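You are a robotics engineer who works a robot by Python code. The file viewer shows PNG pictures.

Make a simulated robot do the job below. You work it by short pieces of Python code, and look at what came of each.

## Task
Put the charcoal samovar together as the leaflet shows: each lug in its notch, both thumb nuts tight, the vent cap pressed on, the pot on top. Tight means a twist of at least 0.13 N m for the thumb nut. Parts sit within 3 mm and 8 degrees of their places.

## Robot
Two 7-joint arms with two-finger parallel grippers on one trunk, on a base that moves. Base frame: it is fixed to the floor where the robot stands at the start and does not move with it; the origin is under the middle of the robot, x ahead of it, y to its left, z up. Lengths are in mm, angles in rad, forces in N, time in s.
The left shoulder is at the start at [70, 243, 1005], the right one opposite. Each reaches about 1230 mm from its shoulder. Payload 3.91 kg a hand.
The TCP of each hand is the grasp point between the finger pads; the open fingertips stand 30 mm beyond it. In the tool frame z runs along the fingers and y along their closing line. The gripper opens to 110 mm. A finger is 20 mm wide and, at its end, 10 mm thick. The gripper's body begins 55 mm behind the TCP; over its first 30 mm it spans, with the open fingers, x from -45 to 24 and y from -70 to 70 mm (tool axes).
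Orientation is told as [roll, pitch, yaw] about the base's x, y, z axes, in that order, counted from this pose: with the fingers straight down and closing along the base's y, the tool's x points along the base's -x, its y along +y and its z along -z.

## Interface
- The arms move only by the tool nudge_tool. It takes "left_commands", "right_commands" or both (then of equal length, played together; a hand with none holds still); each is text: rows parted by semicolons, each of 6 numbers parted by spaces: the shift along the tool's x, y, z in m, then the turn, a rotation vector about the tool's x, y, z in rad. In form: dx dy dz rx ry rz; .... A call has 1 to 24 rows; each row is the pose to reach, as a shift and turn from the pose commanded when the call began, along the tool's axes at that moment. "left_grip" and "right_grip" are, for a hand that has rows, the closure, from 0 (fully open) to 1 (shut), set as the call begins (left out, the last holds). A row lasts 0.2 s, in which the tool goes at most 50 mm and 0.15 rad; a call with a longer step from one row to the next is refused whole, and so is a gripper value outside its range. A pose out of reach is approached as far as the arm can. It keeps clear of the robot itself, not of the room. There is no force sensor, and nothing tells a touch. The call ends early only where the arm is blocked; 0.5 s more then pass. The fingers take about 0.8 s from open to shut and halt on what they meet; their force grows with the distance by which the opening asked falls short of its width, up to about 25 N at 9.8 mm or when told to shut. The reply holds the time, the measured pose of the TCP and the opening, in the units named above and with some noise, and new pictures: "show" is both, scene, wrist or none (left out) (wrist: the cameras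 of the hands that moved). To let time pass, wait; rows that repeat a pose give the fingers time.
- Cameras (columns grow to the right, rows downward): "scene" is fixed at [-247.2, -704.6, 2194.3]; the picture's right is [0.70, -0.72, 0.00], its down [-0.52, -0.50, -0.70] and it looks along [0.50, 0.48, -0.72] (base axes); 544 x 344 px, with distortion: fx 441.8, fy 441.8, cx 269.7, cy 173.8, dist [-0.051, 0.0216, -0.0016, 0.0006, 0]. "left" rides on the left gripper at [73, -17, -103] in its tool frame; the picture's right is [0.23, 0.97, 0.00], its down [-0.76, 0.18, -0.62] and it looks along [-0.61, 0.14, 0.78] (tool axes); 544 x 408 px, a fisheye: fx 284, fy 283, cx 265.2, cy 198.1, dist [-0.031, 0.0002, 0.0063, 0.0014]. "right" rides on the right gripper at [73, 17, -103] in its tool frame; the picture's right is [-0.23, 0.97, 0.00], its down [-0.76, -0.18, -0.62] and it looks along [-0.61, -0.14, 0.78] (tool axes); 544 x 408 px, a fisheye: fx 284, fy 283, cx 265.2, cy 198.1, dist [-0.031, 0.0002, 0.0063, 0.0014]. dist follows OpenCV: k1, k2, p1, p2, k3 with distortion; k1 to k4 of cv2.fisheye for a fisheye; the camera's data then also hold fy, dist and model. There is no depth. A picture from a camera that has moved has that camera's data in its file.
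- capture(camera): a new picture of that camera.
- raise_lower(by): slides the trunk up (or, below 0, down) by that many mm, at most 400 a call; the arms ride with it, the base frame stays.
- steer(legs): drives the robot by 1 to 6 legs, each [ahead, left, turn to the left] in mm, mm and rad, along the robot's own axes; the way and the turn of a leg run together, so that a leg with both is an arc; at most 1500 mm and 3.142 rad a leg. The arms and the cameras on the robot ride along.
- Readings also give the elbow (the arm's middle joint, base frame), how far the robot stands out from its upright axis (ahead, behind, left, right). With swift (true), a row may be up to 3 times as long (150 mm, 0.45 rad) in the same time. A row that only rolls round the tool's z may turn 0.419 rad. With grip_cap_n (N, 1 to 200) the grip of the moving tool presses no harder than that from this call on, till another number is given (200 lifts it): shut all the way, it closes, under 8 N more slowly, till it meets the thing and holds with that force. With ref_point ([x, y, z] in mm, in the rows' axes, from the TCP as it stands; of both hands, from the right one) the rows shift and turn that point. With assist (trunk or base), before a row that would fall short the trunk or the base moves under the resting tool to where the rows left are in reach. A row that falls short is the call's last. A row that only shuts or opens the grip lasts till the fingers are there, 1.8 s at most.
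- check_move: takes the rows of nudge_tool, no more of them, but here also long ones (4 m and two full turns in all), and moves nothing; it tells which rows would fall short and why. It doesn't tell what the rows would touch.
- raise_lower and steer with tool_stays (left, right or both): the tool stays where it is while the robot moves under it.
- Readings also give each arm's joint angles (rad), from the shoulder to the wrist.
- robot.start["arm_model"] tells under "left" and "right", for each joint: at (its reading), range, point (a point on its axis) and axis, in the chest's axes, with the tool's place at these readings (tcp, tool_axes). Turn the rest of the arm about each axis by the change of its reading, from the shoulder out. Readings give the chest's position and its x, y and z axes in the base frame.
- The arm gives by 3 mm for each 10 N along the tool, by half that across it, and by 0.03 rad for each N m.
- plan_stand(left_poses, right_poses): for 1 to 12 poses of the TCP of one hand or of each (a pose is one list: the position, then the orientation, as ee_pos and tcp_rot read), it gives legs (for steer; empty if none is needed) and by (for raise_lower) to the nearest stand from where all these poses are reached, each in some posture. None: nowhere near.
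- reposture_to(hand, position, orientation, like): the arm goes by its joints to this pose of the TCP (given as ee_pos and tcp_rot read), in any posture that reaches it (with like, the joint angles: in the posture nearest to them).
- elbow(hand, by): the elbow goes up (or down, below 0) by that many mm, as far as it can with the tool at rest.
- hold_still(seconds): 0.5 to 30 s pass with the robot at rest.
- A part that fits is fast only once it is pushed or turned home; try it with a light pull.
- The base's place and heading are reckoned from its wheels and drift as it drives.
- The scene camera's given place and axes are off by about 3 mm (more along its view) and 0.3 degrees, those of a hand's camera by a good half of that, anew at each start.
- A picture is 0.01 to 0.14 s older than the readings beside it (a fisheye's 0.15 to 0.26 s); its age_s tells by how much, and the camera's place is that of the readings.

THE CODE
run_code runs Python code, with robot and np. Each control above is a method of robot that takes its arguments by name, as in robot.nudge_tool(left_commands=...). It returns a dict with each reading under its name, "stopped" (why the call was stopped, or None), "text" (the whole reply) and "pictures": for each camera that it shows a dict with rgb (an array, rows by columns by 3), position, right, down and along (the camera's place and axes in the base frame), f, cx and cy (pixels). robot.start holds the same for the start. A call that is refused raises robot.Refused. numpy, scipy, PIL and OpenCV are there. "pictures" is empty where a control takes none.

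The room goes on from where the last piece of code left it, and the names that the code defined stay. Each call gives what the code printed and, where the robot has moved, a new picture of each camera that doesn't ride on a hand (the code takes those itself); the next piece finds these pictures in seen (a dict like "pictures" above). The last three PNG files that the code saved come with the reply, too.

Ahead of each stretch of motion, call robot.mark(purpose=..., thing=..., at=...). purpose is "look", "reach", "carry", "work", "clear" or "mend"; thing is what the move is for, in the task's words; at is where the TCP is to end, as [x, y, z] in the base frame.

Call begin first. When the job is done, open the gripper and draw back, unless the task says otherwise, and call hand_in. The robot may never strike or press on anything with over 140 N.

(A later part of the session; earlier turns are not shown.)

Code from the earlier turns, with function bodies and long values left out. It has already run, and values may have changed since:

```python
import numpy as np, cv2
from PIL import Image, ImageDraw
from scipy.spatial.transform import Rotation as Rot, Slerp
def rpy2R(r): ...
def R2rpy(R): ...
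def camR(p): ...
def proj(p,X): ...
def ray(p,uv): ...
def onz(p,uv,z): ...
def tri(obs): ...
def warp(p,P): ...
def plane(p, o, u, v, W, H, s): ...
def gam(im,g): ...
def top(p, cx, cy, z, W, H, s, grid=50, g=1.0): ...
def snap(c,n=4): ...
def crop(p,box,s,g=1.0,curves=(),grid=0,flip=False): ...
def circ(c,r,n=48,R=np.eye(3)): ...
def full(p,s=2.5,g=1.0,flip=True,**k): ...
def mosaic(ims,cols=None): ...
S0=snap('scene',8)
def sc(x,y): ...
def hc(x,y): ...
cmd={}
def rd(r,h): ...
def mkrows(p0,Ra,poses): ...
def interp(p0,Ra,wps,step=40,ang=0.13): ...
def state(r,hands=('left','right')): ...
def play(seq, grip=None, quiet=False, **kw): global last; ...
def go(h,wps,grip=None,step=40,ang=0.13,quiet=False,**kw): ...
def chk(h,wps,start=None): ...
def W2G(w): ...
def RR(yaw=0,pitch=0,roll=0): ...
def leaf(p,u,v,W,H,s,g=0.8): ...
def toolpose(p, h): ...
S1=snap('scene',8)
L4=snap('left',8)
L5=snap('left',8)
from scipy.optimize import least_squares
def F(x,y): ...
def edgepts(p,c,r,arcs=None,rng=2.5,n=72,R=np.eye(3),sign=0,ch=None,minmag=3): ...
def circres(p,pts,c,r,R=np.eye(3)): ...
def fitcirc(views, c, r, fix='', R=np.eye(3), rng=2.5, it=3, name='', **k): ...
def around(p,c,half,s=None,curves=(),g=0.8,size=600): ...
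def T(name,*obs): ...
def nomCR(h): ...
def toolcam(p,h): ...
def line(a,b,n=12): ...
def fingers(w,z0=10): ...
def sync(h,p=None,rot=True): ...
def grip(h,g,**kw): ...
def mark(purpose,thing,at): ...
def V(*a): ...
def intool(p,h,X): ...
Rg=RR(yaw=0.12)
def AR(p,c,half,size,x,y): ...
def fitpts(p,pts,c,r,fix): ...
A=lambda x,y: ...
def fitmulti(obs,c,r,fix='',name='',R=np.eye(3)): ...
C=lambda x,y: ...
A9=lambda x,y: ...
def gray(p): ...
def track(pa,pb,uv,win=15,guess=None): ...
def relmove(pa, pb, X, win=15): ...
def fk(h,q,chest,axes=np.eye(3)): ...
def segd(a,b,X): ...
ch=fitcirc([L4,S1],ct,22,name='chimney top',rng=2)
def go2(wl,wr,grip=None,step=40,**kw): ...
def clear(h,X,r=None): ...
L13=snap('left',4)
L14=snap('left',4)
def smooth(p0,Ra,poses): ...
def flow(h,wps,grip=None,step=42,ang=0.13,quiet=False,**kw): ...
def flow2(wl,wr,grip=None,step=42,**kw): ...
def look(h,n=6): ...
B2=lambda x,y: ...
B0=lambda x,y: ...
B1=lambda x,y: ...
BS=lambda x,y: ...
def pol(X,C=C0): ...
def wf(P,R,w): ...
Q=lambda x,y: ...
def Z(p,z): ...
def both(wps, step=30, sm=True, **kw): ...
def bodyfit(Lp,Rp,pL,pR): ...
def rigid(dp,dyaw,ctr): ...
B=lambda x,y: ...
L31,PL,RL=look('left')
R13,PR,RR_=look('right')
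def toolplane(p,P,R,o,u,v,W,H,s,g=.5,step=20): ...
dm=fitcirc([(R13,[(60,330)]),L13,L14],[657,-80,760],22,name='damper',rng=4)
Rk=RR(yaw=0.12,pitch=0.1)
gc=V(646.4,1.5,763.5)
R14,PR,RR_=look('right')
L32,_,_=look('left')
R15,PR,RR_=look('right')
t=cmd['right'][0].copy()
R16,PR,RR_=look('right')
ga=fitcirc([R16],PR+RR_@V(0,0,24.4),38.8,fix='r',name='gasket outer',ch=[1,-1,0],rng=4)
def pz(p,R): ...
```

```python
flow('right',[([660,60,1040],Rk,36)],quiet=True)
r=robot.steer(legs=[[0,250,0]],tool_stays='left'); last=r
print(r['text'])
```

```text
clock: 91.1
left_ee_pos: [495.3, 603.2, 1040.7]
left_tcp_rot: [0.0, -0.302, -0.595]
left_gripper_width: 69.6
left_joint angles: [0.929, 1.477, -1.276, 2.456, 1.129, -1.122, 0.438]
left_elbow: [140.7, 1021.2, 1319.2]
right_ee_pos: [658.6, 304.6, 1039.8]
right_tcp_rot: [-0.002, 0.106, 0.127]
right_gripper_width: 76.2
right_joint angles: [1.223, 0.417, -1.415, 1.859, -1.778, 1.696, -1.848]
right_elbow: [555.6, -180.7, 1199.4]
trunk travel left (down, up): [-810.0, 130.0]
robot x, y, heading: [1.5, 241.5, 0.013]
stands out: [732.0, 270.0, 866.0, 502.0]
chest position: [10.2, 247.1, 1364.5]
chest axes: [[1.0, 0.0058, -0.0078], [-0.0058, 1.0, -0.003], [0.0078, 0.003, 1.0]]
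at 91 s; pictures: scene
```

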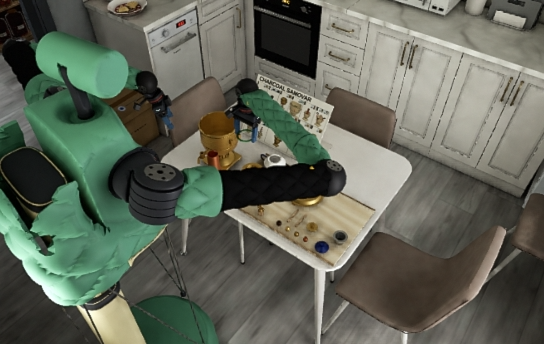

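```python
sync('left'); sync('right')
cmd['right']=(cmd['right'][0]+V(1.5,2,0),cmd['right'][1])
Rk=cmd['right'][1].copy()
chk('right',[(V(665,490,1030),Rk),(V(665,490,875),Rk)])
flow('right',[([665,470,1040],Rk,40),([665,490,1015],Rk,14)])
robot.hold_still(seconds=0.5)
R17,PR,RR_=look('right'); L33,PL,RL=look('left')
ga=fitcirc([R17],PR+RR_@V(0,0,23),38.8,fix='r',name='gasket outer',ch=[1,-1,0],rng=4); print(intool(R17,'right',ga[0]))
full(R17,g=.7,curves=[circ([662,488,971],86.3),circ([662,488,852],36.5)]).save('a.png')
full(L33,g=.7,curves=[circ([662,488,971],86.3)]).save('b.png')
```

```text
every row is in reach
right pos [ 665.2  488.4 1013.7] rpy [-0.004  0.106  0.127] w 76.2 | dev [ 0.2 -1.6 -1.3] [-0.002 -0.     0.   ] | q [ 1.23  0.09 -1.46  1.57 -1.82  1.67 -1.8 ] elb [ 584.   -7. 1187.]
t 93.3 chest [11.8, 249.9, 1363.3] stopped None
gasket outer c [663.9 486.8 989.9] r 38.8 n [62] res 0.19
[-0.4272187  -0.0964298  22.52233635]
at 94 s; pictures: scene, a.png, b.png
```

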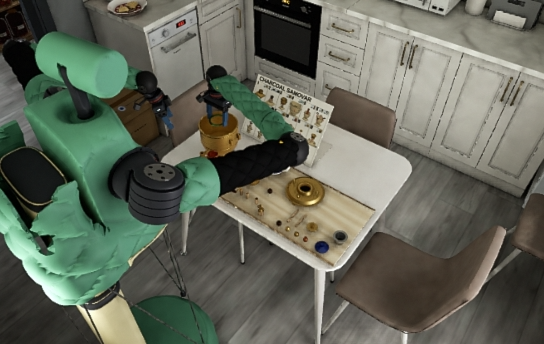

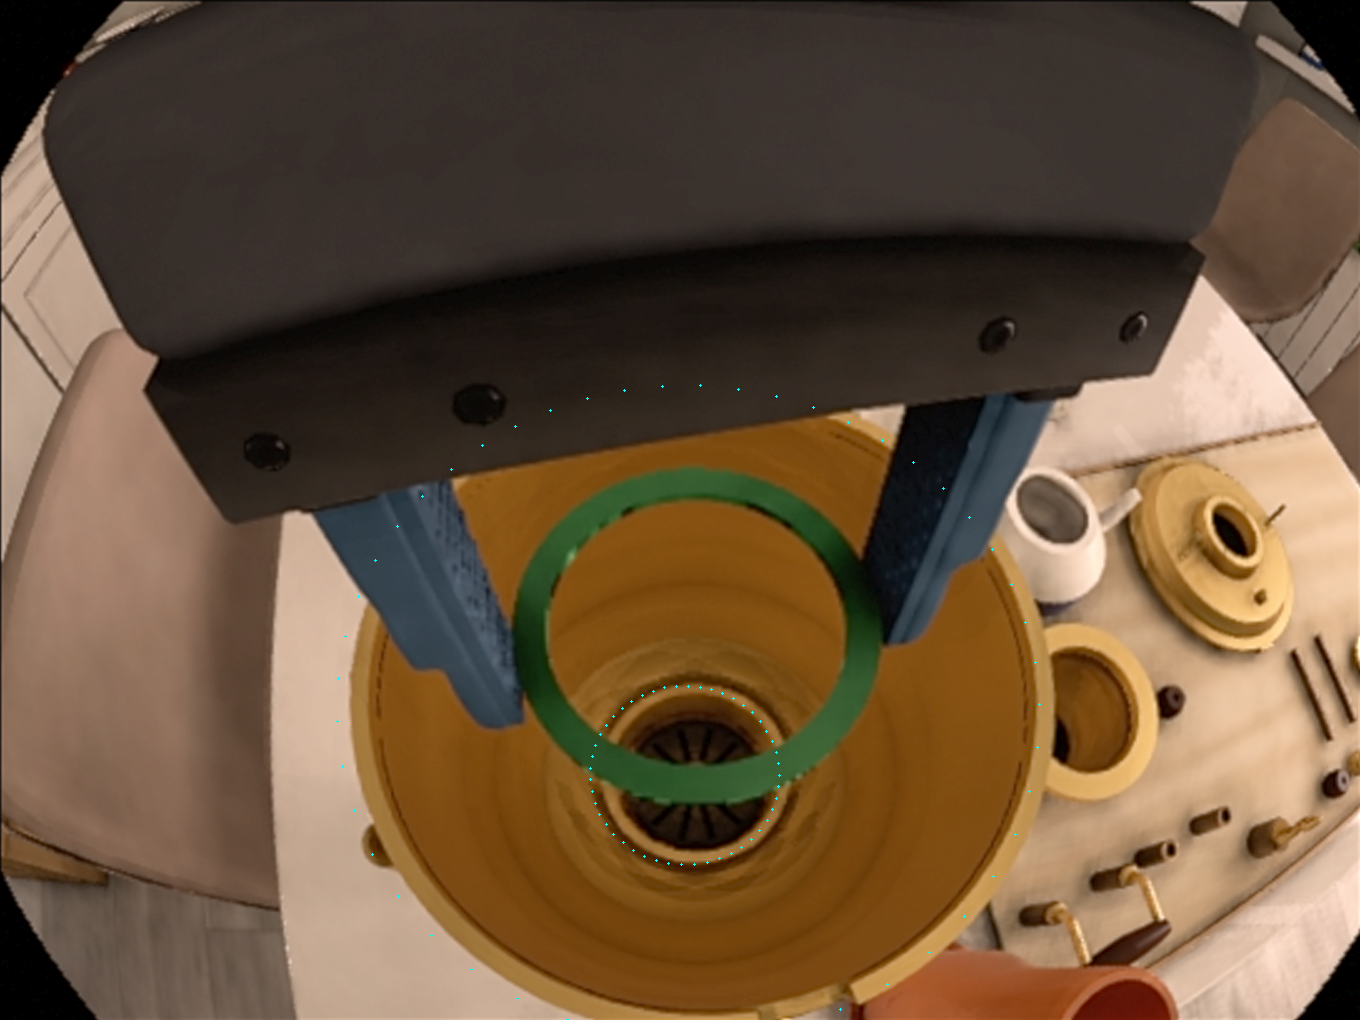

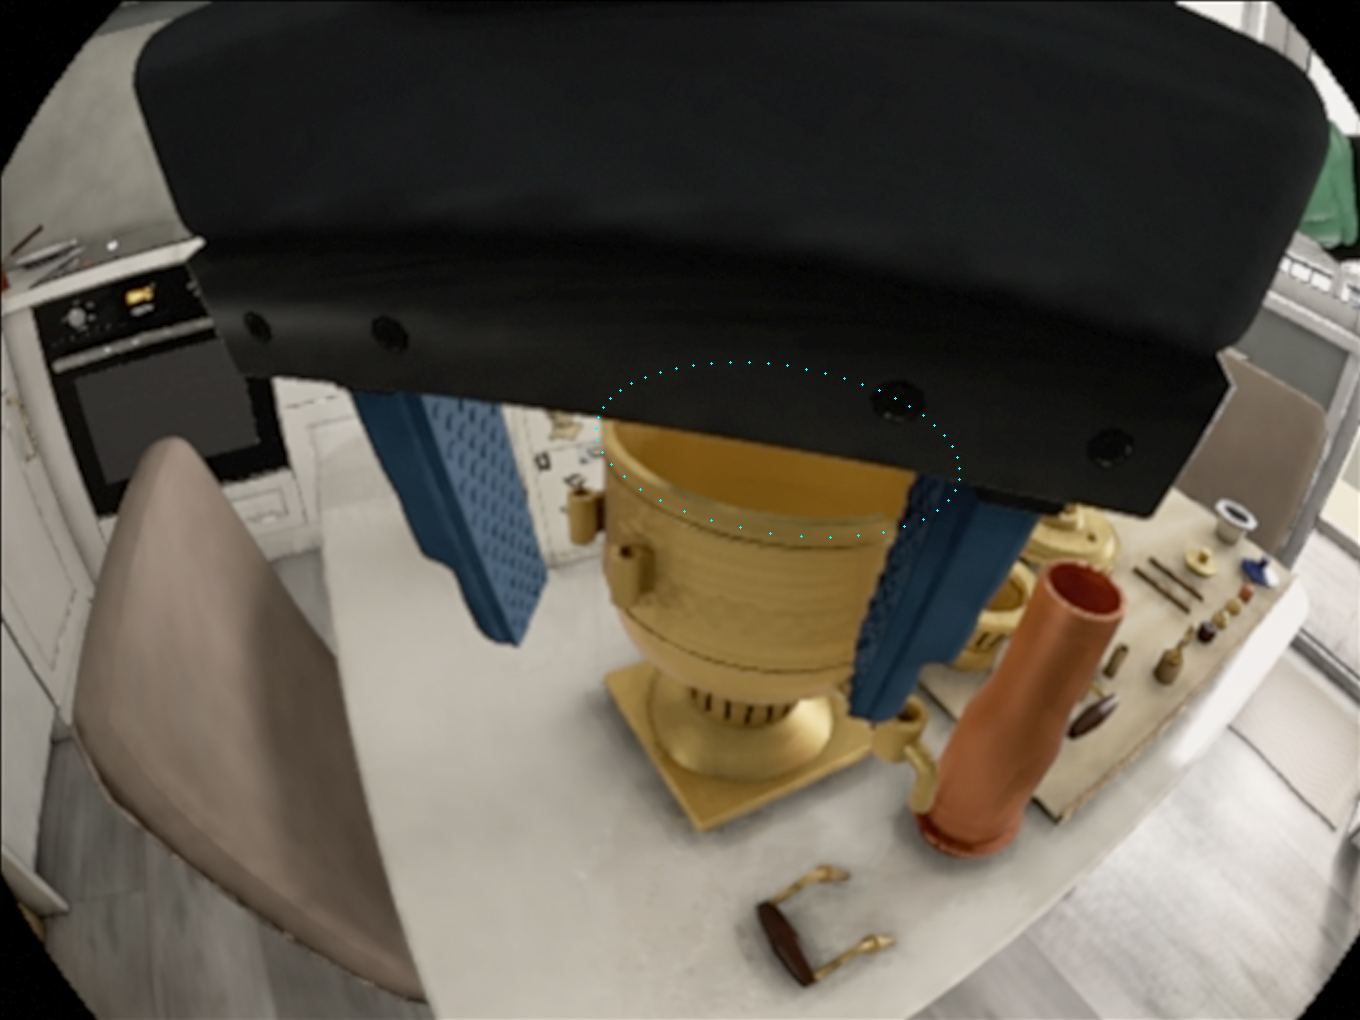

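```python
h7=r'''
def fitpose(views,c,r,R=np.eye(3),rng=2.5,name='',it=3,**k):
    views=[v if isinstance(v,tuple) else (v,None) for v in views]
    x=np.array(list(c)+[0,0],float); RF=lambda x:Rot.from_rotvec([x[3],x[4],0]).as_matrix()@R
    for j in range(it):
        E=[(p,edgepts(p,x[:3],r,a,rng if j==0 else 1.8,R=RF(x),**k)) for p,a in views]
        s=least_squares(lambda y:np.concatenate([circres(p,e,y[:3],r,RF(y)) for p,e in E]),x,loss='soft_l1',f_scale=.3,x_scale=[1,1,1,.01,.01]); x=s.x
    print(name,'c',np.round(x[:3],1),'tilt',np.round(x[3:],3),'n',[len(e[1]) for e in E],'res %.2f'%np.median(np.abs(s.fun))); return x[:3],RF(x)
'''
open('h7.py','w').write(h7); exec(h7)
rimp=fitcirc([(R17,[(85,170),(200,300),(335,350)])],[663,484,971],86.3,fix='r',name='rim',rng=4)
colp=fitcirc([(R17,[(320,60),(130,250)])],[663,484,852],36.5,fix='r',name='collar',rng=3,sign=-1)
fitpose([(R17,[(85,170),(200,300),(335,350)])],rimp[0],86.3,name='rim pose')
gq=fitpose([(R17,[(300,80),(120,260)])],ga[0],38.8,name='gasket pose',ch=[1,-1,0])
fitpose([(R16,[(300,80),(120,260)])],[644.9,1.9,824.7],38.8,name='gasket pose16',ch=[1,-1,0])
fitpose([(R14,[(300,80),(120,260)])],[645.4,2.3,763.1],38.8,name='gasket pose on rails',ch=[1,-1,0])
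around(R17,colp[0],70,size=900,g=.7,curves=[circ(*colp),circ(colp[0],31.5),circ(colp[0]-[0,0,5],50)]).save('a.png')
```

```text
rim c [662.7 484.  972.3] r 86.3 n [33] res 0.11
collar c [662.5 483.8 851.6] r 36.5 n [46] res 0.10
rim pose c [662.9 484.  972.3] tilt [0.001 0.008] n [33] res 0.10
gasket pose c [663.9 486.8 989.4] tilt [-0.002 -0.017] n [57] res 0.11
gasket pose16 c [644.9   2.  824.5] tilt [-0.003 -0.007] n [57] res 0.11
gasket pose on rails c [645.4   2.3 762.9] tilt [-0.001 -0.008] n [57] res 0.10
at 94 s; pictures: a.png
```

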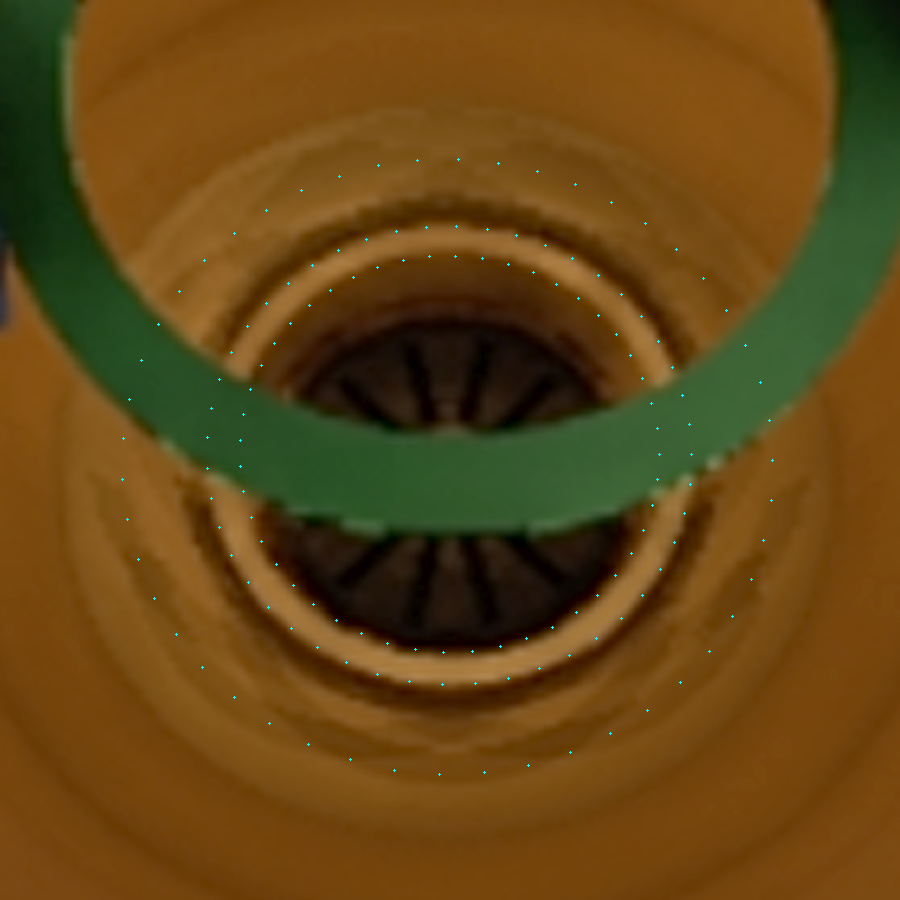

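```python
t=cmd['right'][0]+V(-1.3,-2.9,0)
mark('carry','gasket',Z(t,878))
flow('right',[(Z(t,1000),Rk,10),(Z(t,915),Rk,18),(Z(t,896),Rk,8)])
R18,PR,RR_=look('right'); L34,PL,RL=look('left')
ga=fitcirc([(R18,[(300,80),(120,260)])],PR+RR_@V(-.4,0,22.5),38.8,fix='r',name='gasket outer',ch=[1,-1,0],rng=3); print(intool(R18,'right',ga[0]))
full(R18,g=.6,curves=[circ(*colp),circ(*rimp,96)]).save('a.png')
around(L34,[600,490,980],100,size=900,g=.6).save('b.png')
```

```text
right pos [661.9 485.4 897.1] rpy [-0.004  0.106  0.127] w 76.2 | dev [-1.8 -1.7  1.1] [-0.002 -0.     0.   ] | q [ 1.13  0.08 -1.54  1.48 -1.92  1.55 -1.86] elb [ 564.   -5. 1132.]
t 96.5 chest [11.5, 248.7, 1364.3] stopped None
gasket outer c [661.7 485.5 872.8] r 38.8 n [55] res 0.19
[-0.44478645 -0.04199662 22.59557062]
at 96 s; pictures: scene, a.png, b.png
```

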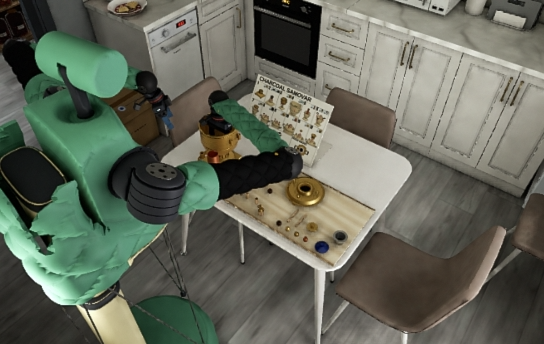

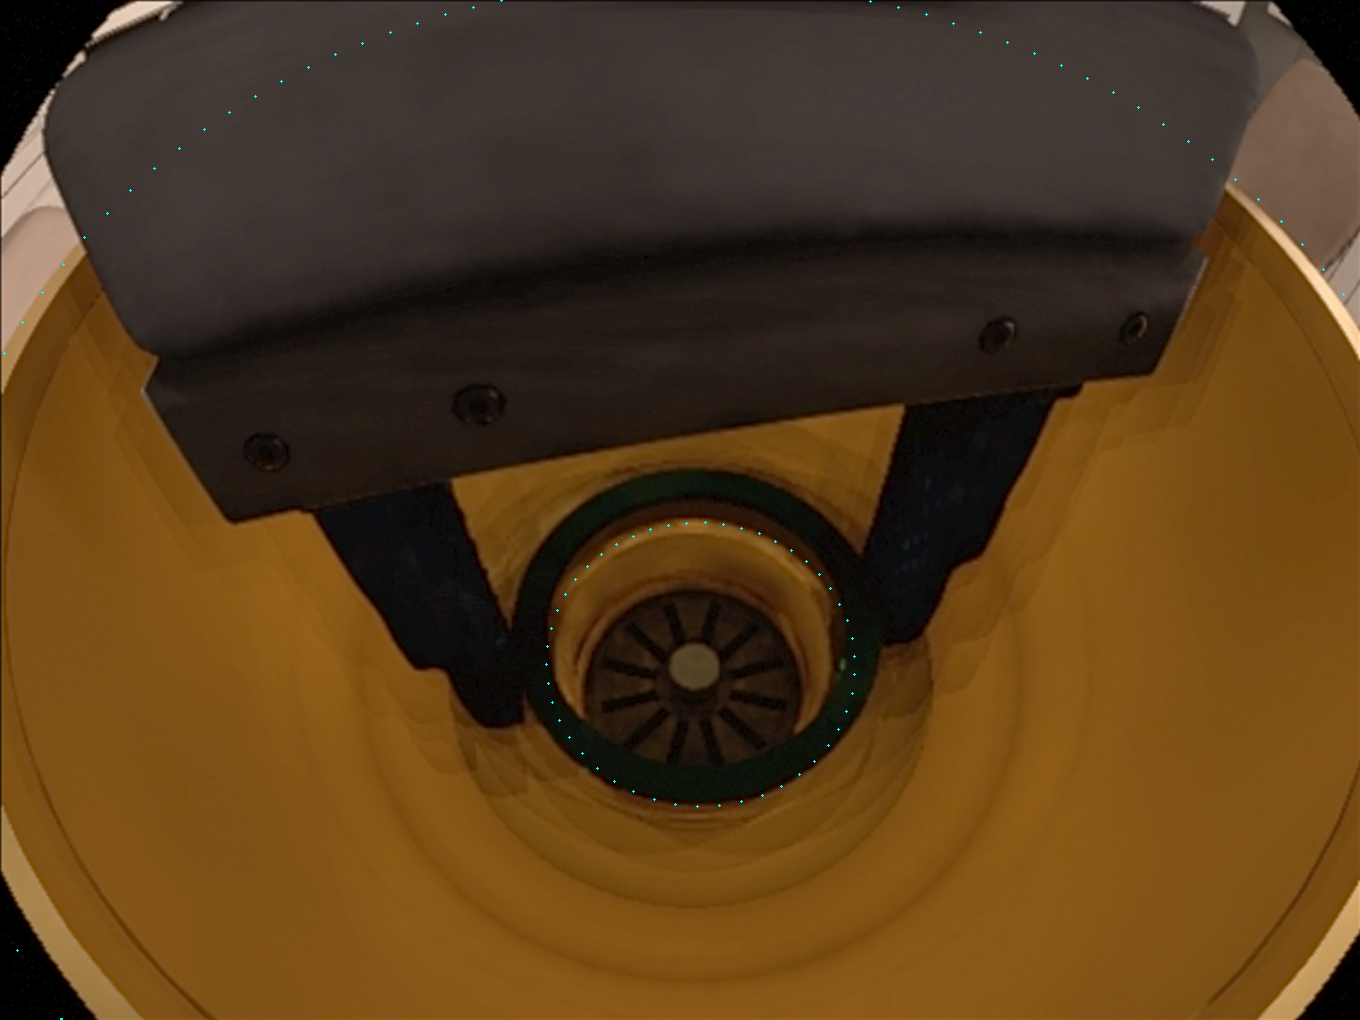

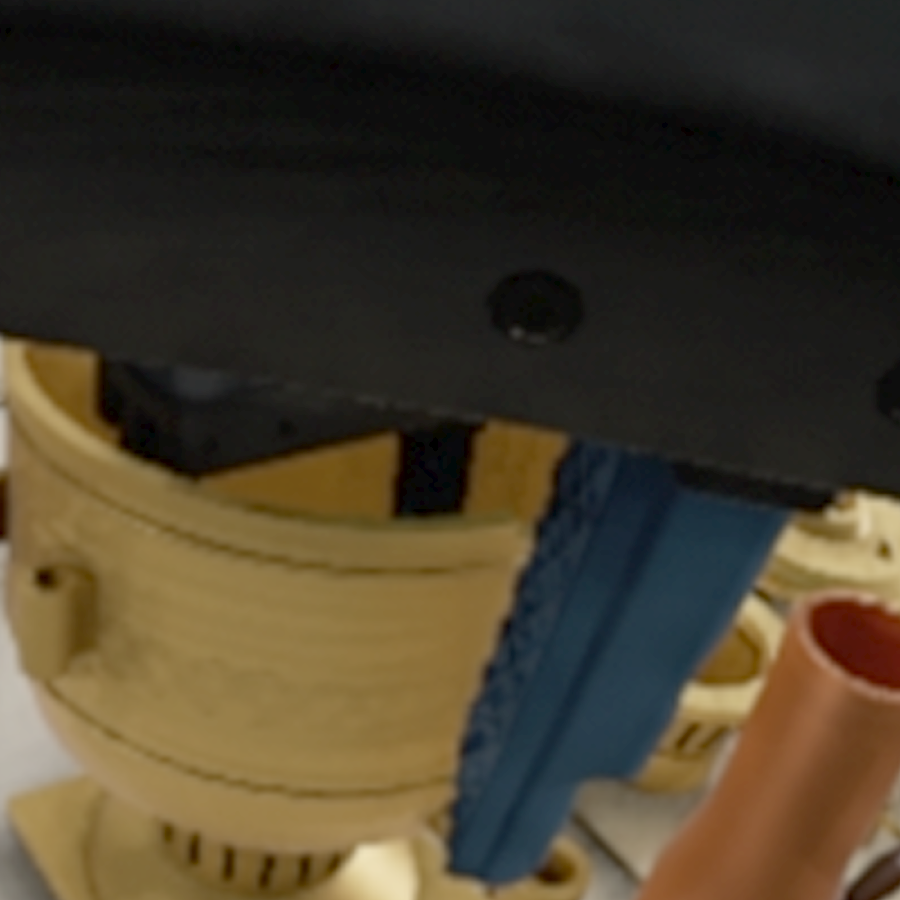

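```python
po=fitcirc([R18],onz(R18,F(694,666),841),6,fix='z',name='post',rng=2,sign=-1)
po2=fitcirc([R18],po[0],6,fix='r',name='post',rng=2,sign=-1)
c1=fitcirc([(R18,[(320,50)])],[663.5,485,852],36.5,fix='rz',name='collar far',rng=3,sign=-1)
rp=fitcirc([(R18,[(30,50),(300,330),(130,165),(210,245)])],[663,485,970],86.3,fix='r',name='rim',rng=6)
around(R18,c1[0],85,size=1000,g=.5,curves=[circ(*c1),circ(c1[0],31.5),circ(*ga),circ(*po)]).save('a.png')
```

```text
post c [663.5 485.1 841. ] r 6.0 n [72] res 0.10
post c [663.7 485.  840.6] r 6.0 n [72] res 0.10
collar far c [662.3 484.1 852. ] r 36.5 n [18] res 0.50
rim c [666.2 486.4 971.1] r 86.3 n [1] res 0.00
at 96 s; pictures: a.png
```

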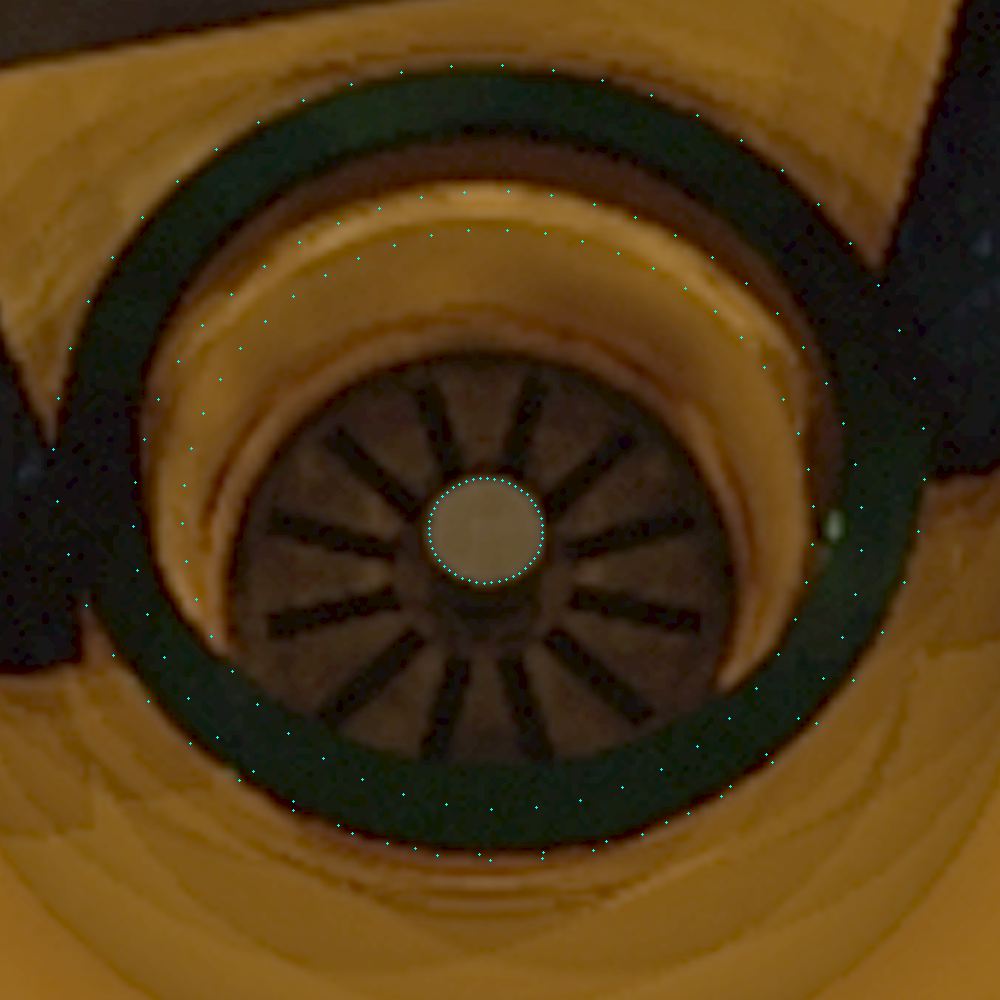

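```python
t=cmd['right'][0]+V(2.0,0,0)
go('right',[(Z(t,880),Rk,5),(Z(t,880),Rk)])
R19,PR,RR_=look('right')
ga=fitcirc([(R19,[(300,80),(120,260)])],PR+RR_@V(-.4,0,22.5),38.8,fix='r',name='gasket outer',ch=[1,-1,0],rng=3); print(intool(R19,'right',ga[0]))
po=fitcirc([R19],po[0],6,fix='z',name='post',rng=3,sign=-1)
po2=fitcirc([R19],po[0],6,fix='r',name='post',rng=3,sign=-1)
around(R19,c1[0],85,size=1000,g=.5,curves=[circ(Z(po[0],852)+[0,.4,0],31.5),circ(*ga),circ(*po)]).save('a.png')
```

```text
right pos [662.7 485.2 881.3] rpy [-0.004  0.106  0.127] w 76.2 | dev [-3.  -1.9  1.3] [-0.002 -0.     0.   ] | q [ 1.12  0.08 -1.56  1.46 -1.93  1.53 -1.87] elb [ 560.   -2. 1127.]
t 97.7 chest [11.6, 248.7, 1364.3] stopped None
gasket outer c [663.5 484.9 859.5] r 38.8 n [49] res 0.20
[-0.25479771 -0.07978992 22.09041222]
post c [663.7 484.5 841. ] r 6.0 n [72] res 0.10
post c [663.8 484.5 840.8] r 6.0 n [72] res 0.10
at 98 s; pictures: scene, a.png
```

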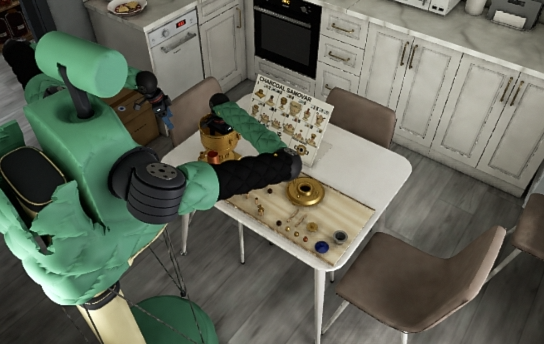

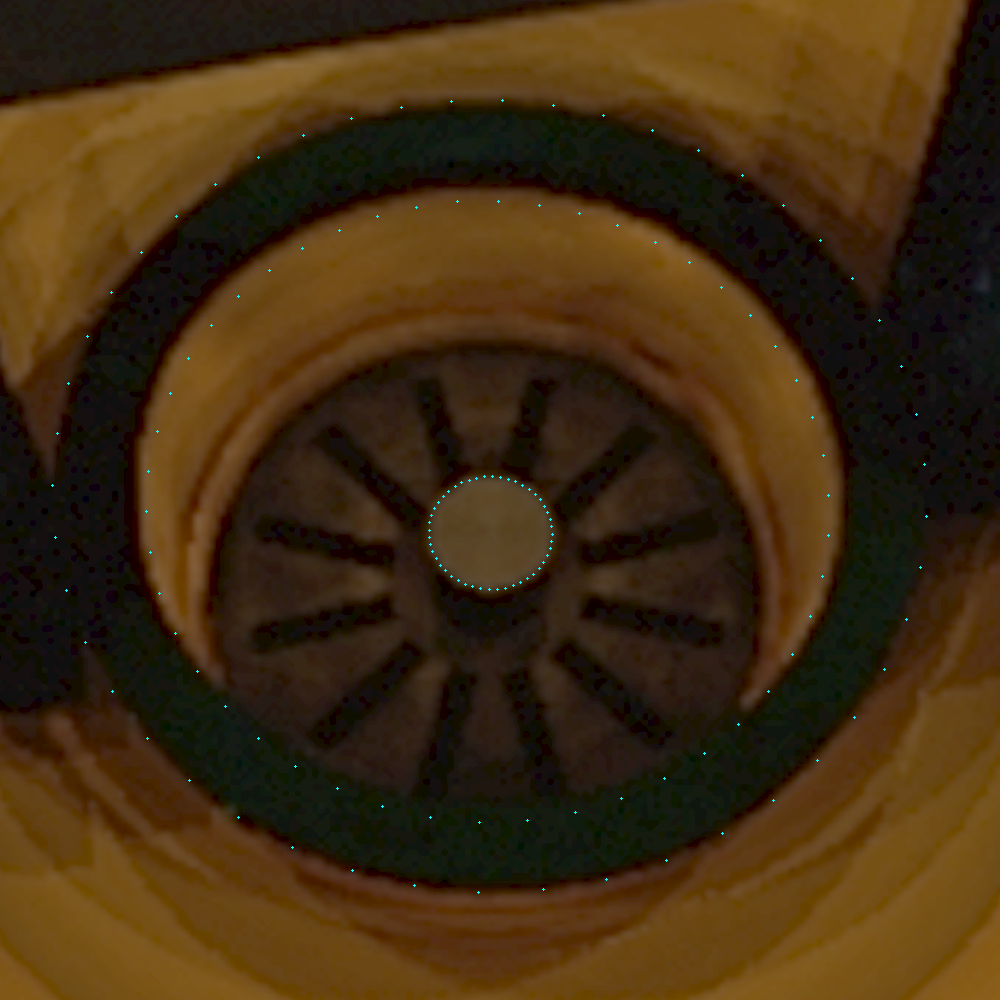

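```python
t=cmd['right'][0]+V(0.3,0,0)
go('right',[(Z(t,872.5),Rk,2.5),(Z(t,872.5),Rk)])
R20,PR,RR_=look('right')
ga=fitcirc([(R20,[(300,80),(120,260)])],PR+RR_@V(-.4,0,22.5),38.8,fix='r',name='gasket outer',ch=[1,-1,0],rng=3); print(intool(R20,'right',ga[0]))
po=fitcirc([R20],po[0],6,fix='r',name='post',rng=3,sign=-1)
Xs=[onz(R19,AR(R19,c1[0],85,1000,*u),828) for u in [(330,430),(430,385),(540,385),(650,430),(715,525),(720,635),(260,635),(265,528)]]
relmove(R19,R20,Xs,11)
around(R20,c1[0],85,size=1000,g=.5,curves=[circ(Z(po[0],852)+[0,.4,0],31.5),circ(*ga),circ(*po)]).save('a.png')
```

```text
right pos [665.4 486.5 878.6] rpy [-0.002  0.108  0.127] w 76.2 | dev [-0.6 -0.6  6.1] [-0.     0.002 -0.   ] | q [ 1.11  0.07 -1.56  1.45 -1.93  1.52 -1.88] elb [ 560.    2. 1129.]
t 98.7 chest [9.5, 249.7, 1364.8] stopped None
gasket outer c [664.4 485.2 855.3] r 38.8 n [43] res 0.20
[-0.2592982  -0.1278959  22.03435326]
post c [663.5 484.6 840.6] r 6.0 n [72] res 0.10
real shift [ 1.21  0.47 -3.85] res 0.11 8 read shift [ 1.   0.5 -4.2]
at 99 s; pictures: scene, a.png
```

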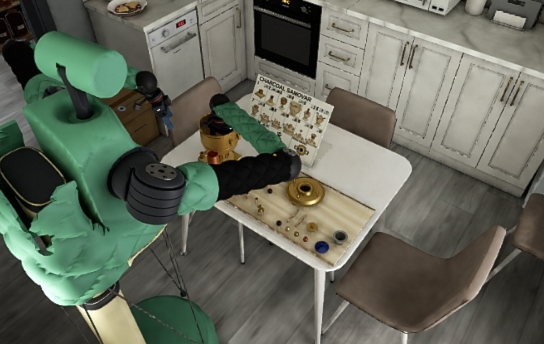

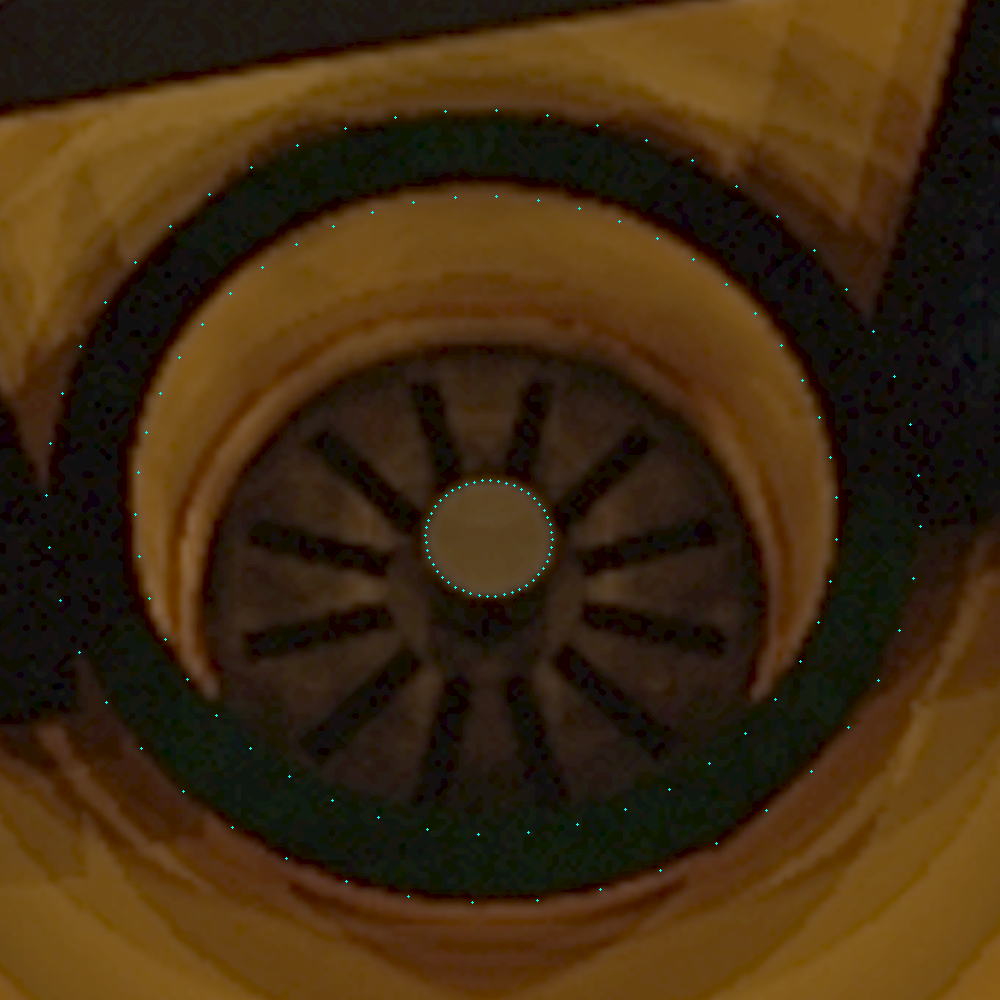

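```python
t=cmd['right'][0]+V(-0.4,0,0)
mark('clear','gasket',Z(t,1030))
go('right',[(Z(t,875.5),Rk,3)],quiet=True)
play({'right':[cmd['right']]*3},{'right':W2G(86)},quiet=True,grip_cap_n=200)
flow('right',[(Z(t,895),Rk,8),(Z(t,1030),Rk,30)])
R21,PR,RR_=look('right')
ga=fitcirc([R21],[664,485,855],38.8,fix='z',name='gasket outer',ch=[1,-1,0],rng=3)
gi=fitcirc([R21],[664,485,855],31,fix='z',name='gasket inner',ch=[-1,1,0],rng=3)
po=fitcirc([R21],po[0],6,fix='z',name='post',rng=3,sign=-1)
rimp=fitcirc([(R21,[(85,170),(200,300),(335,350)])],[663,484,971],86.3,fix='r',name='rim',rng=4)
around(R21,ga[0],60,size=800,g=.6).save('a.png')
```

```text
right pos [ 665.6  484.2 1031.5] rpy [-0.002  0.108  0.127] w 86.0 | dev [ 0.  -2.9  1.5] [-0.     0.002 -0.   ] | q [ 1.24  0.09 -1.44  1.58 -1.81  1.68 -1.8 ] elb [ 585.  -10. 1196.]
t 102.4 chest [10.8, 249.2, 1365.3] stopped None
gasket outer c [664.9 484.9 855. ] r 39.4 n [72] res 0.20
gasket inner c [664.3 485.  855. ] r 32.0 n [52] res 0.19
post c [664.  484.2 840.6] r 6.1 n [72] res 0.10
rim c [662.5 482.4 971.6] r 86.3 n [22] res 0.38
at 102 s; pictures: scene, a.png
```

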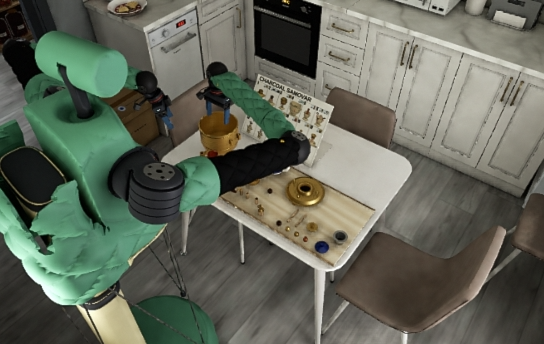

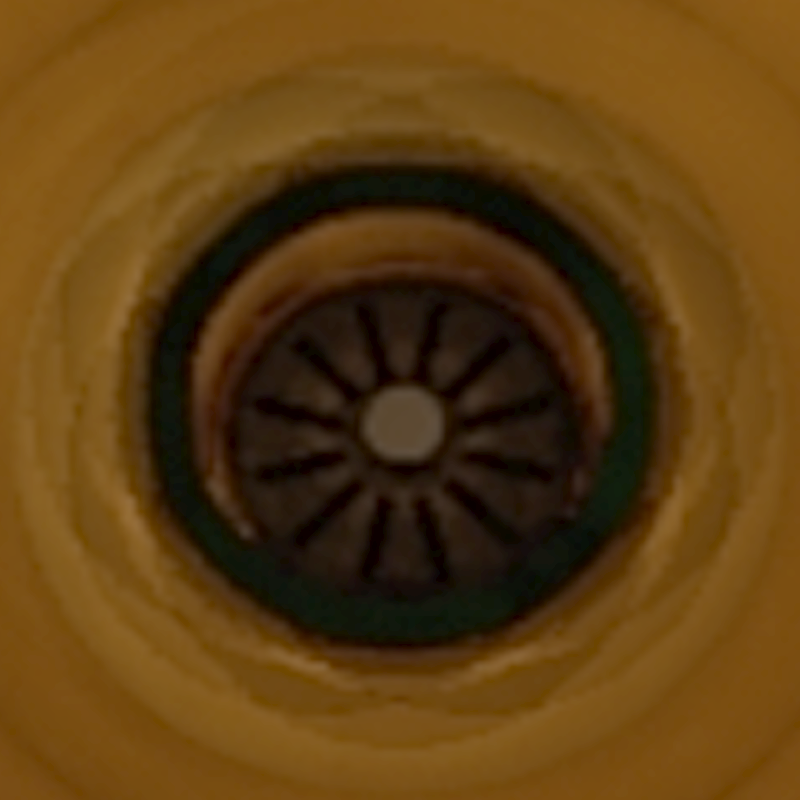

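```python
def side(p,c,W,H,s,g=.6,step=20):
    d=V(*(np.asarray(c,float)-p['position'])[:2],0); d/=np.linalg.norm(d); u=V(d[1],-d[0],0)
    im=Image.fromarray(gam(plane(p,c,u,[0,0,-1],W,H,s),g)); dr=ImageDraw.Draw(im)
    for a in range(-200,201,step):
        cc=(a+W/2)*s; dr.text((cc-6,2),str(a),fill=(0,255,255))
        for z in range(700,1400,step):
            r_=(c[2]+H/2-z)*s; dr.line([cc-2,r_,cc+2,r_],fill=(0,255,255)); dr.line([cc,r_-2,cc,r_+2],fill=(0,255,255)); dr.text((2,r_-5),str(z),fill=(0,255,255))
    return im
ct=fitcirc([L31,L4],ch[0],21.7,name='chimney top',rng=2)
ct3=fitcirc([L33],ct[0]+[0,-3,0],ct[1],fix='z',name='chimney top now',rng=3)
mosaic([side(L31,V(ct[0][0],ct[0][1],850),120,280,3.6,step=10),side(S1,V(ct[0][0],ct[0][1],850),120,280,3.6,step=10),side(L5,V(ct[0][0],ct[0][1],850),120,280,3.6,step=10)]).save('a.png')
mosaic([around(L31,[510,500,765],40,size=700,g=.6),around(L4,[510,500,765],40,size=700,g=.6),around(S0,[510,500,765],17,size=700,g=.6),around(L5,[570,285,790],50,size=700,g=.6)],2).save('b.png')
```

```text
chimney top c [539.1 383.2 948.5] r 22.1 n [30, 57] res 0.35
chimney top now c [538.5 377.3 948.5] r 22.6 n [35] res 0.52
at 102 s; pictures: a.png, b.png
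```

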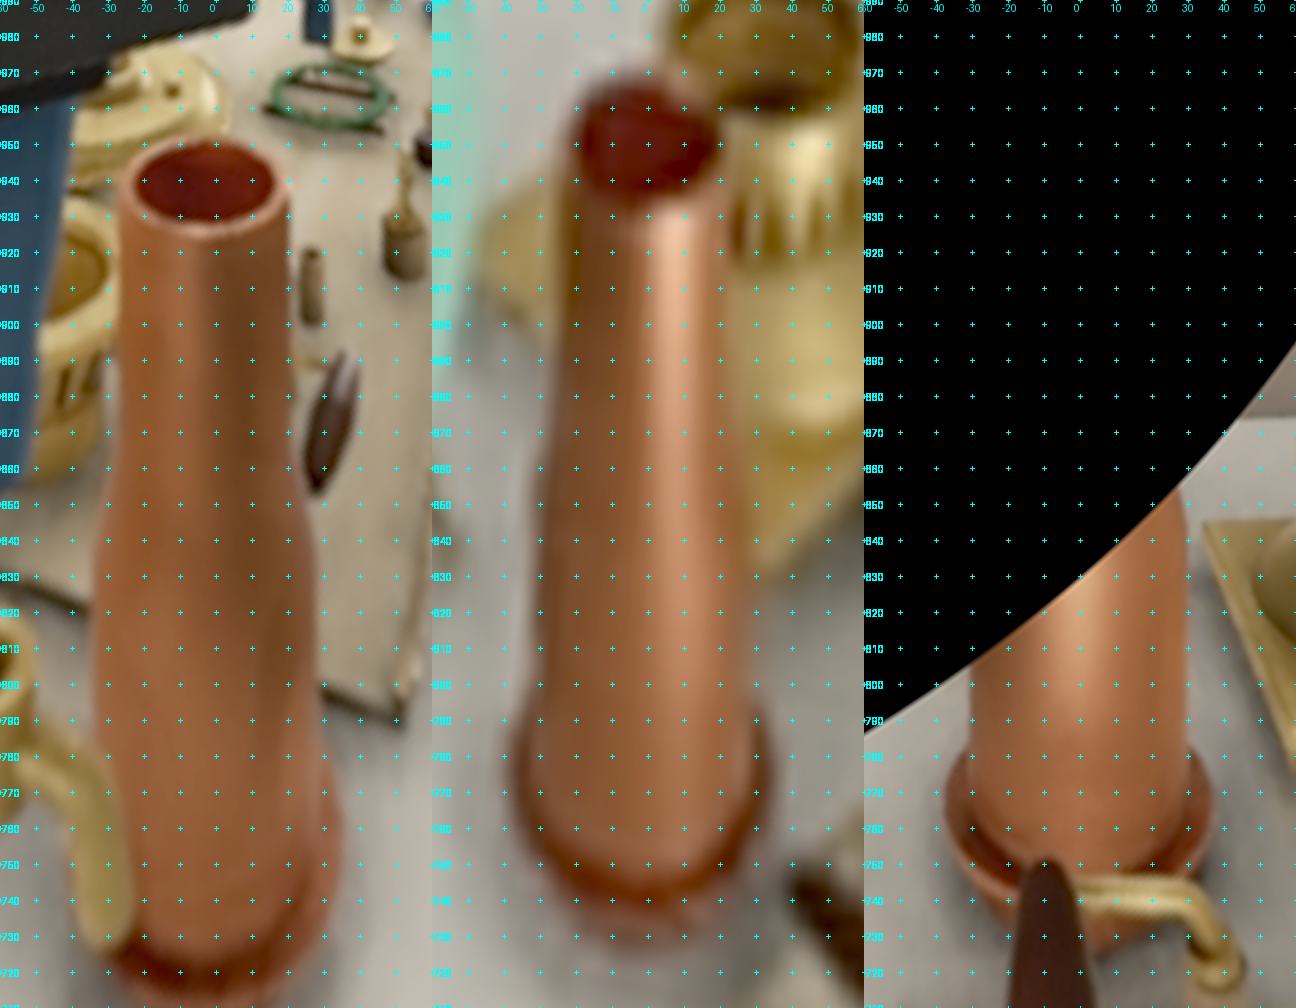

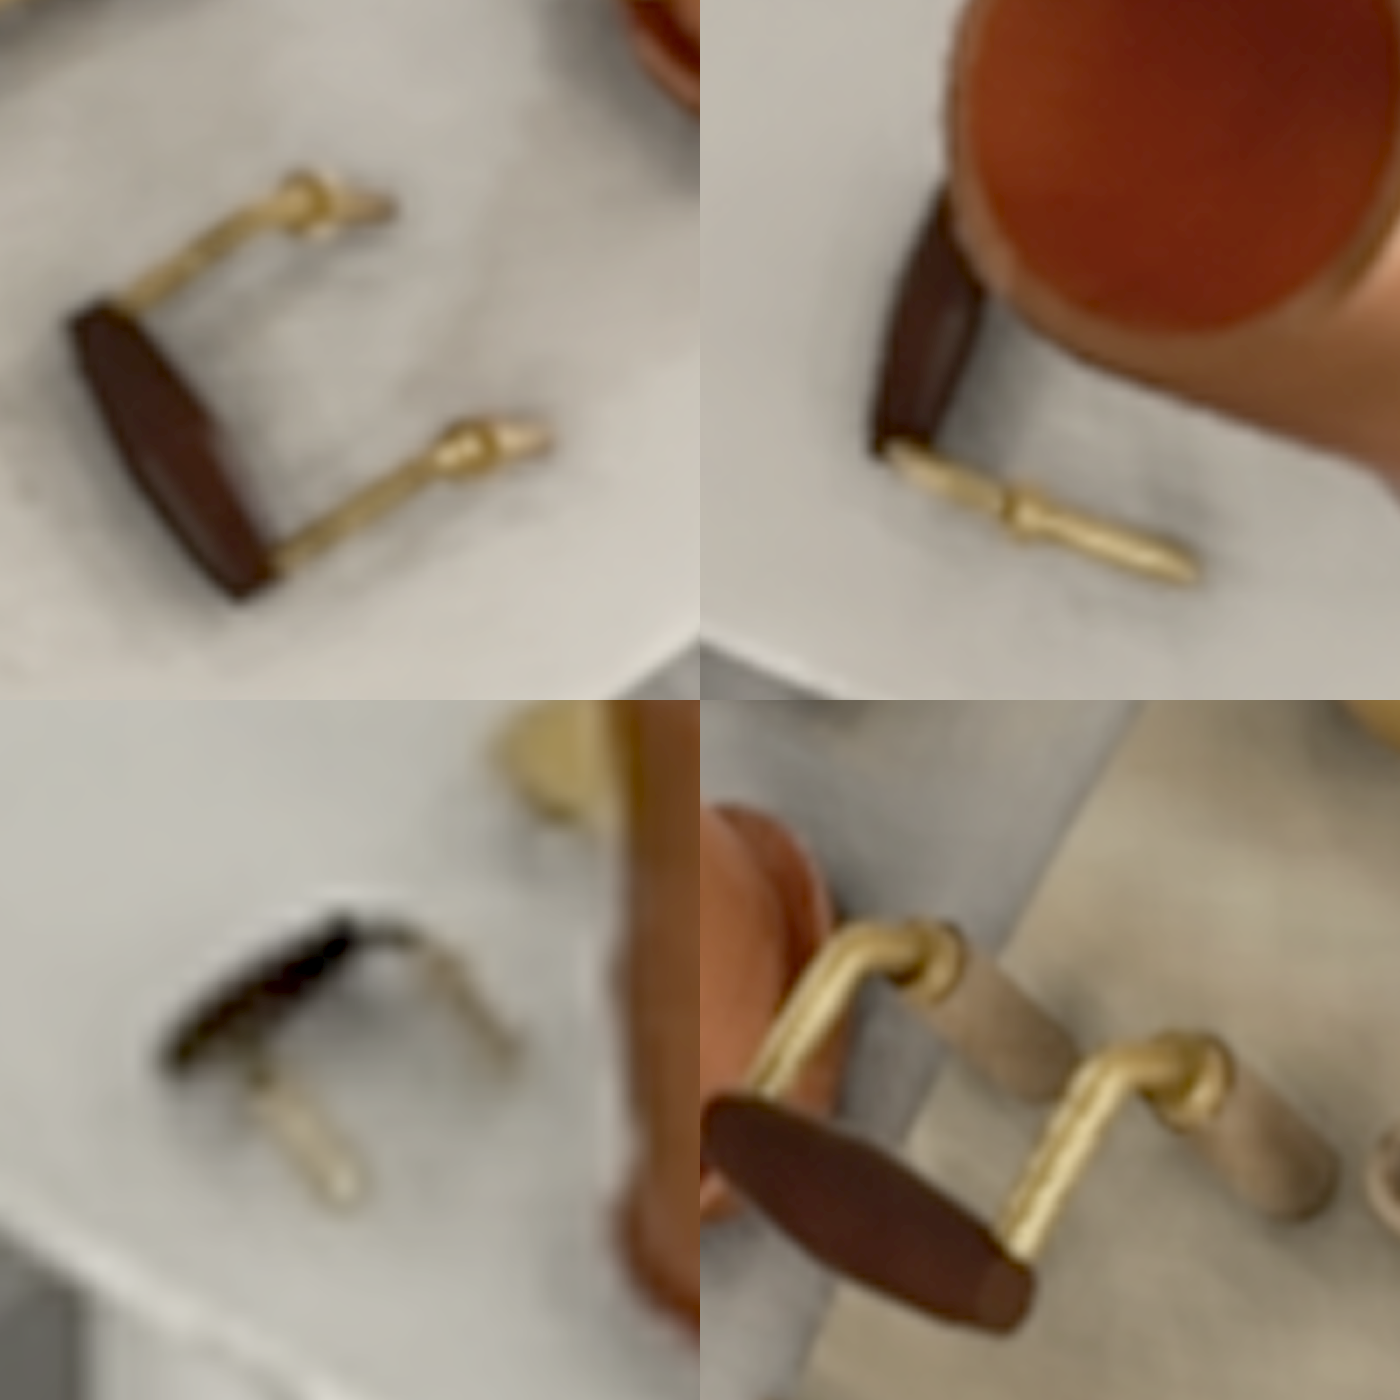

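```python
X=T('top',(L31,F(1087,591)),(L4,F(356,748)),(S1,sc(314,470)))
X=T('top',(L31,F(1087,591)),(L4,F(356,748)))
ci=fitcirc([L31,L4],X,19.5,name='inner top',rng=2,ch=[0,1,0])
ci3=fitcirc([L33],ci[0]+[0,-4,0],ci[1],fix='z',name='inner top now',rng=3,ch=[0,1,0])
k=T('key bow top',(L4,F(1088,886)),(L13,F(305,860)),(L14,F(157,763)))
kh=T('key holder',(L5,F(648,949)),(L13,F(388,898)),(L14,F(286,838)))
Rg=RR(yaw=0.127)
tl=V(ci3[0][0],ci3[0][1],1010); 
Rkey=RR(yaw=0.127+np.pi/2)
chk('left',[(tl,Rg),(Z(tl,935),Rg),(Z(tl,1170),Rg),(V(663,484,1170),Rg),(V(663,484,1025),Rg)])
for yw in (0.127+np.pi/2,0.127-np.pi/2):
    chk('right',[(V(600,200,1000),RR(yaw=yw)),(V(560,125,830),RR(yaw=yw)),(V(549,470,1000),RR(yaw=yw)),(V(549,470,930),RR(yaw=yw))])
```

```text
top [541.5 388.2 941.3] [(0.2, 1.7), (2.3, 1.9), (-0.1, 0.8)]
top [540.9 387.2 939.1] [(0.1, 0.1), (-0.0, -0.2)]
inner top c [540.2 387.1 941.8] r 19.9 n [72, 61] res 0.19
inner top now c [541.1 381.7 941.8] r 19.5 n [72] res 0.10
key bow top [559.8 124.9 821.5] [(0.4, 0.3), (-3.3, -2.1), (4.2, 2.3)]
key holder [559.9 128.8 773.1] [(0.0, 0.3), (-0.3, -0.1), (0.5, -0.4)]
left hand would fall short: row 4, 5 (row 4: the arm would meet the other arm; short by 102.0 mm and 0.0 rad; the last pose is in reach with the trunk moved by -300.0 mm; with assist the robot looks for a place from which the rows are in reach)
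right hand would fall short: row 1, 2, 3, 4 (row 1: joint 7 at its end (1 is at the shoulder); short by 49.0 mm and 0.262 rad; another posture of the arm reaches the last pose; with assist the robot looks for a place from which the rows are in reach)
every row is in reach
at 102 s; pictures: scene
```

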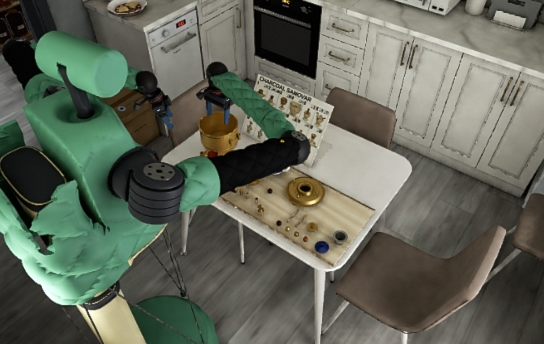

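```python
Rkey=RR(yaw=0.127-np.pi/2)
tl=V(541,382,1000)
mark('reach','chimney',Z(tl,935))
flow2([([510,560,1035],RR(yaw=-0.35,pitch=-0.2),9),(tl,Rg,22)],[([625,270,1020],RR(yaw=-0.6,pitch=0.05),45),([561,126,880],Rkey,30)],grip={'left':W2G(70),'right':W2G(36)})
robot.hold_still(seconds=0.5)
L35,PL,RL=look('left'); R22,PR,RR_=look('right')
ci=fitcirc([L35],[541,381.7,941.8],19.7,fix='z',name='inner top',rng=4,ch=[0,1,0])
full(L35,g=.7,curves=[circ(*ci),circ(Z(ci[0],765),37.5)]).save('a.png'); full(R22,g=.7).save('b.png')
```

```text
left pos [540.8 382.8 998.9] rpy [-0.001 -0.003  0.124] w 69.6 | dev [-0.2  0.8 -1.1] [-0.001 -0.003 -0.003] | q [ 0.96  0.83 -1.29  2.28  1.14 -1.69  1.49] elb [ 392.  862. 1152.]
right pos [560.9 124.8 879.1] rpy [-1.000e-03 -6.000e-03 -1.441e+00] w 36.2 | dev [-0.1 -1.2 -0.9] [-0.006  0.     0.003] | q [ 0.86  0.77 -1.37  2.12 -2.17  1.56 -0.39] elb [ 394. -346. 1103.]
t 106.7 chest [10.9, 242.4, 1366.4] stopped None
inner top c [541.5 382.6 941.8] r 21.5 n [56] res 0.42
at 107 s; pictures: scene, a.png, b.png
```

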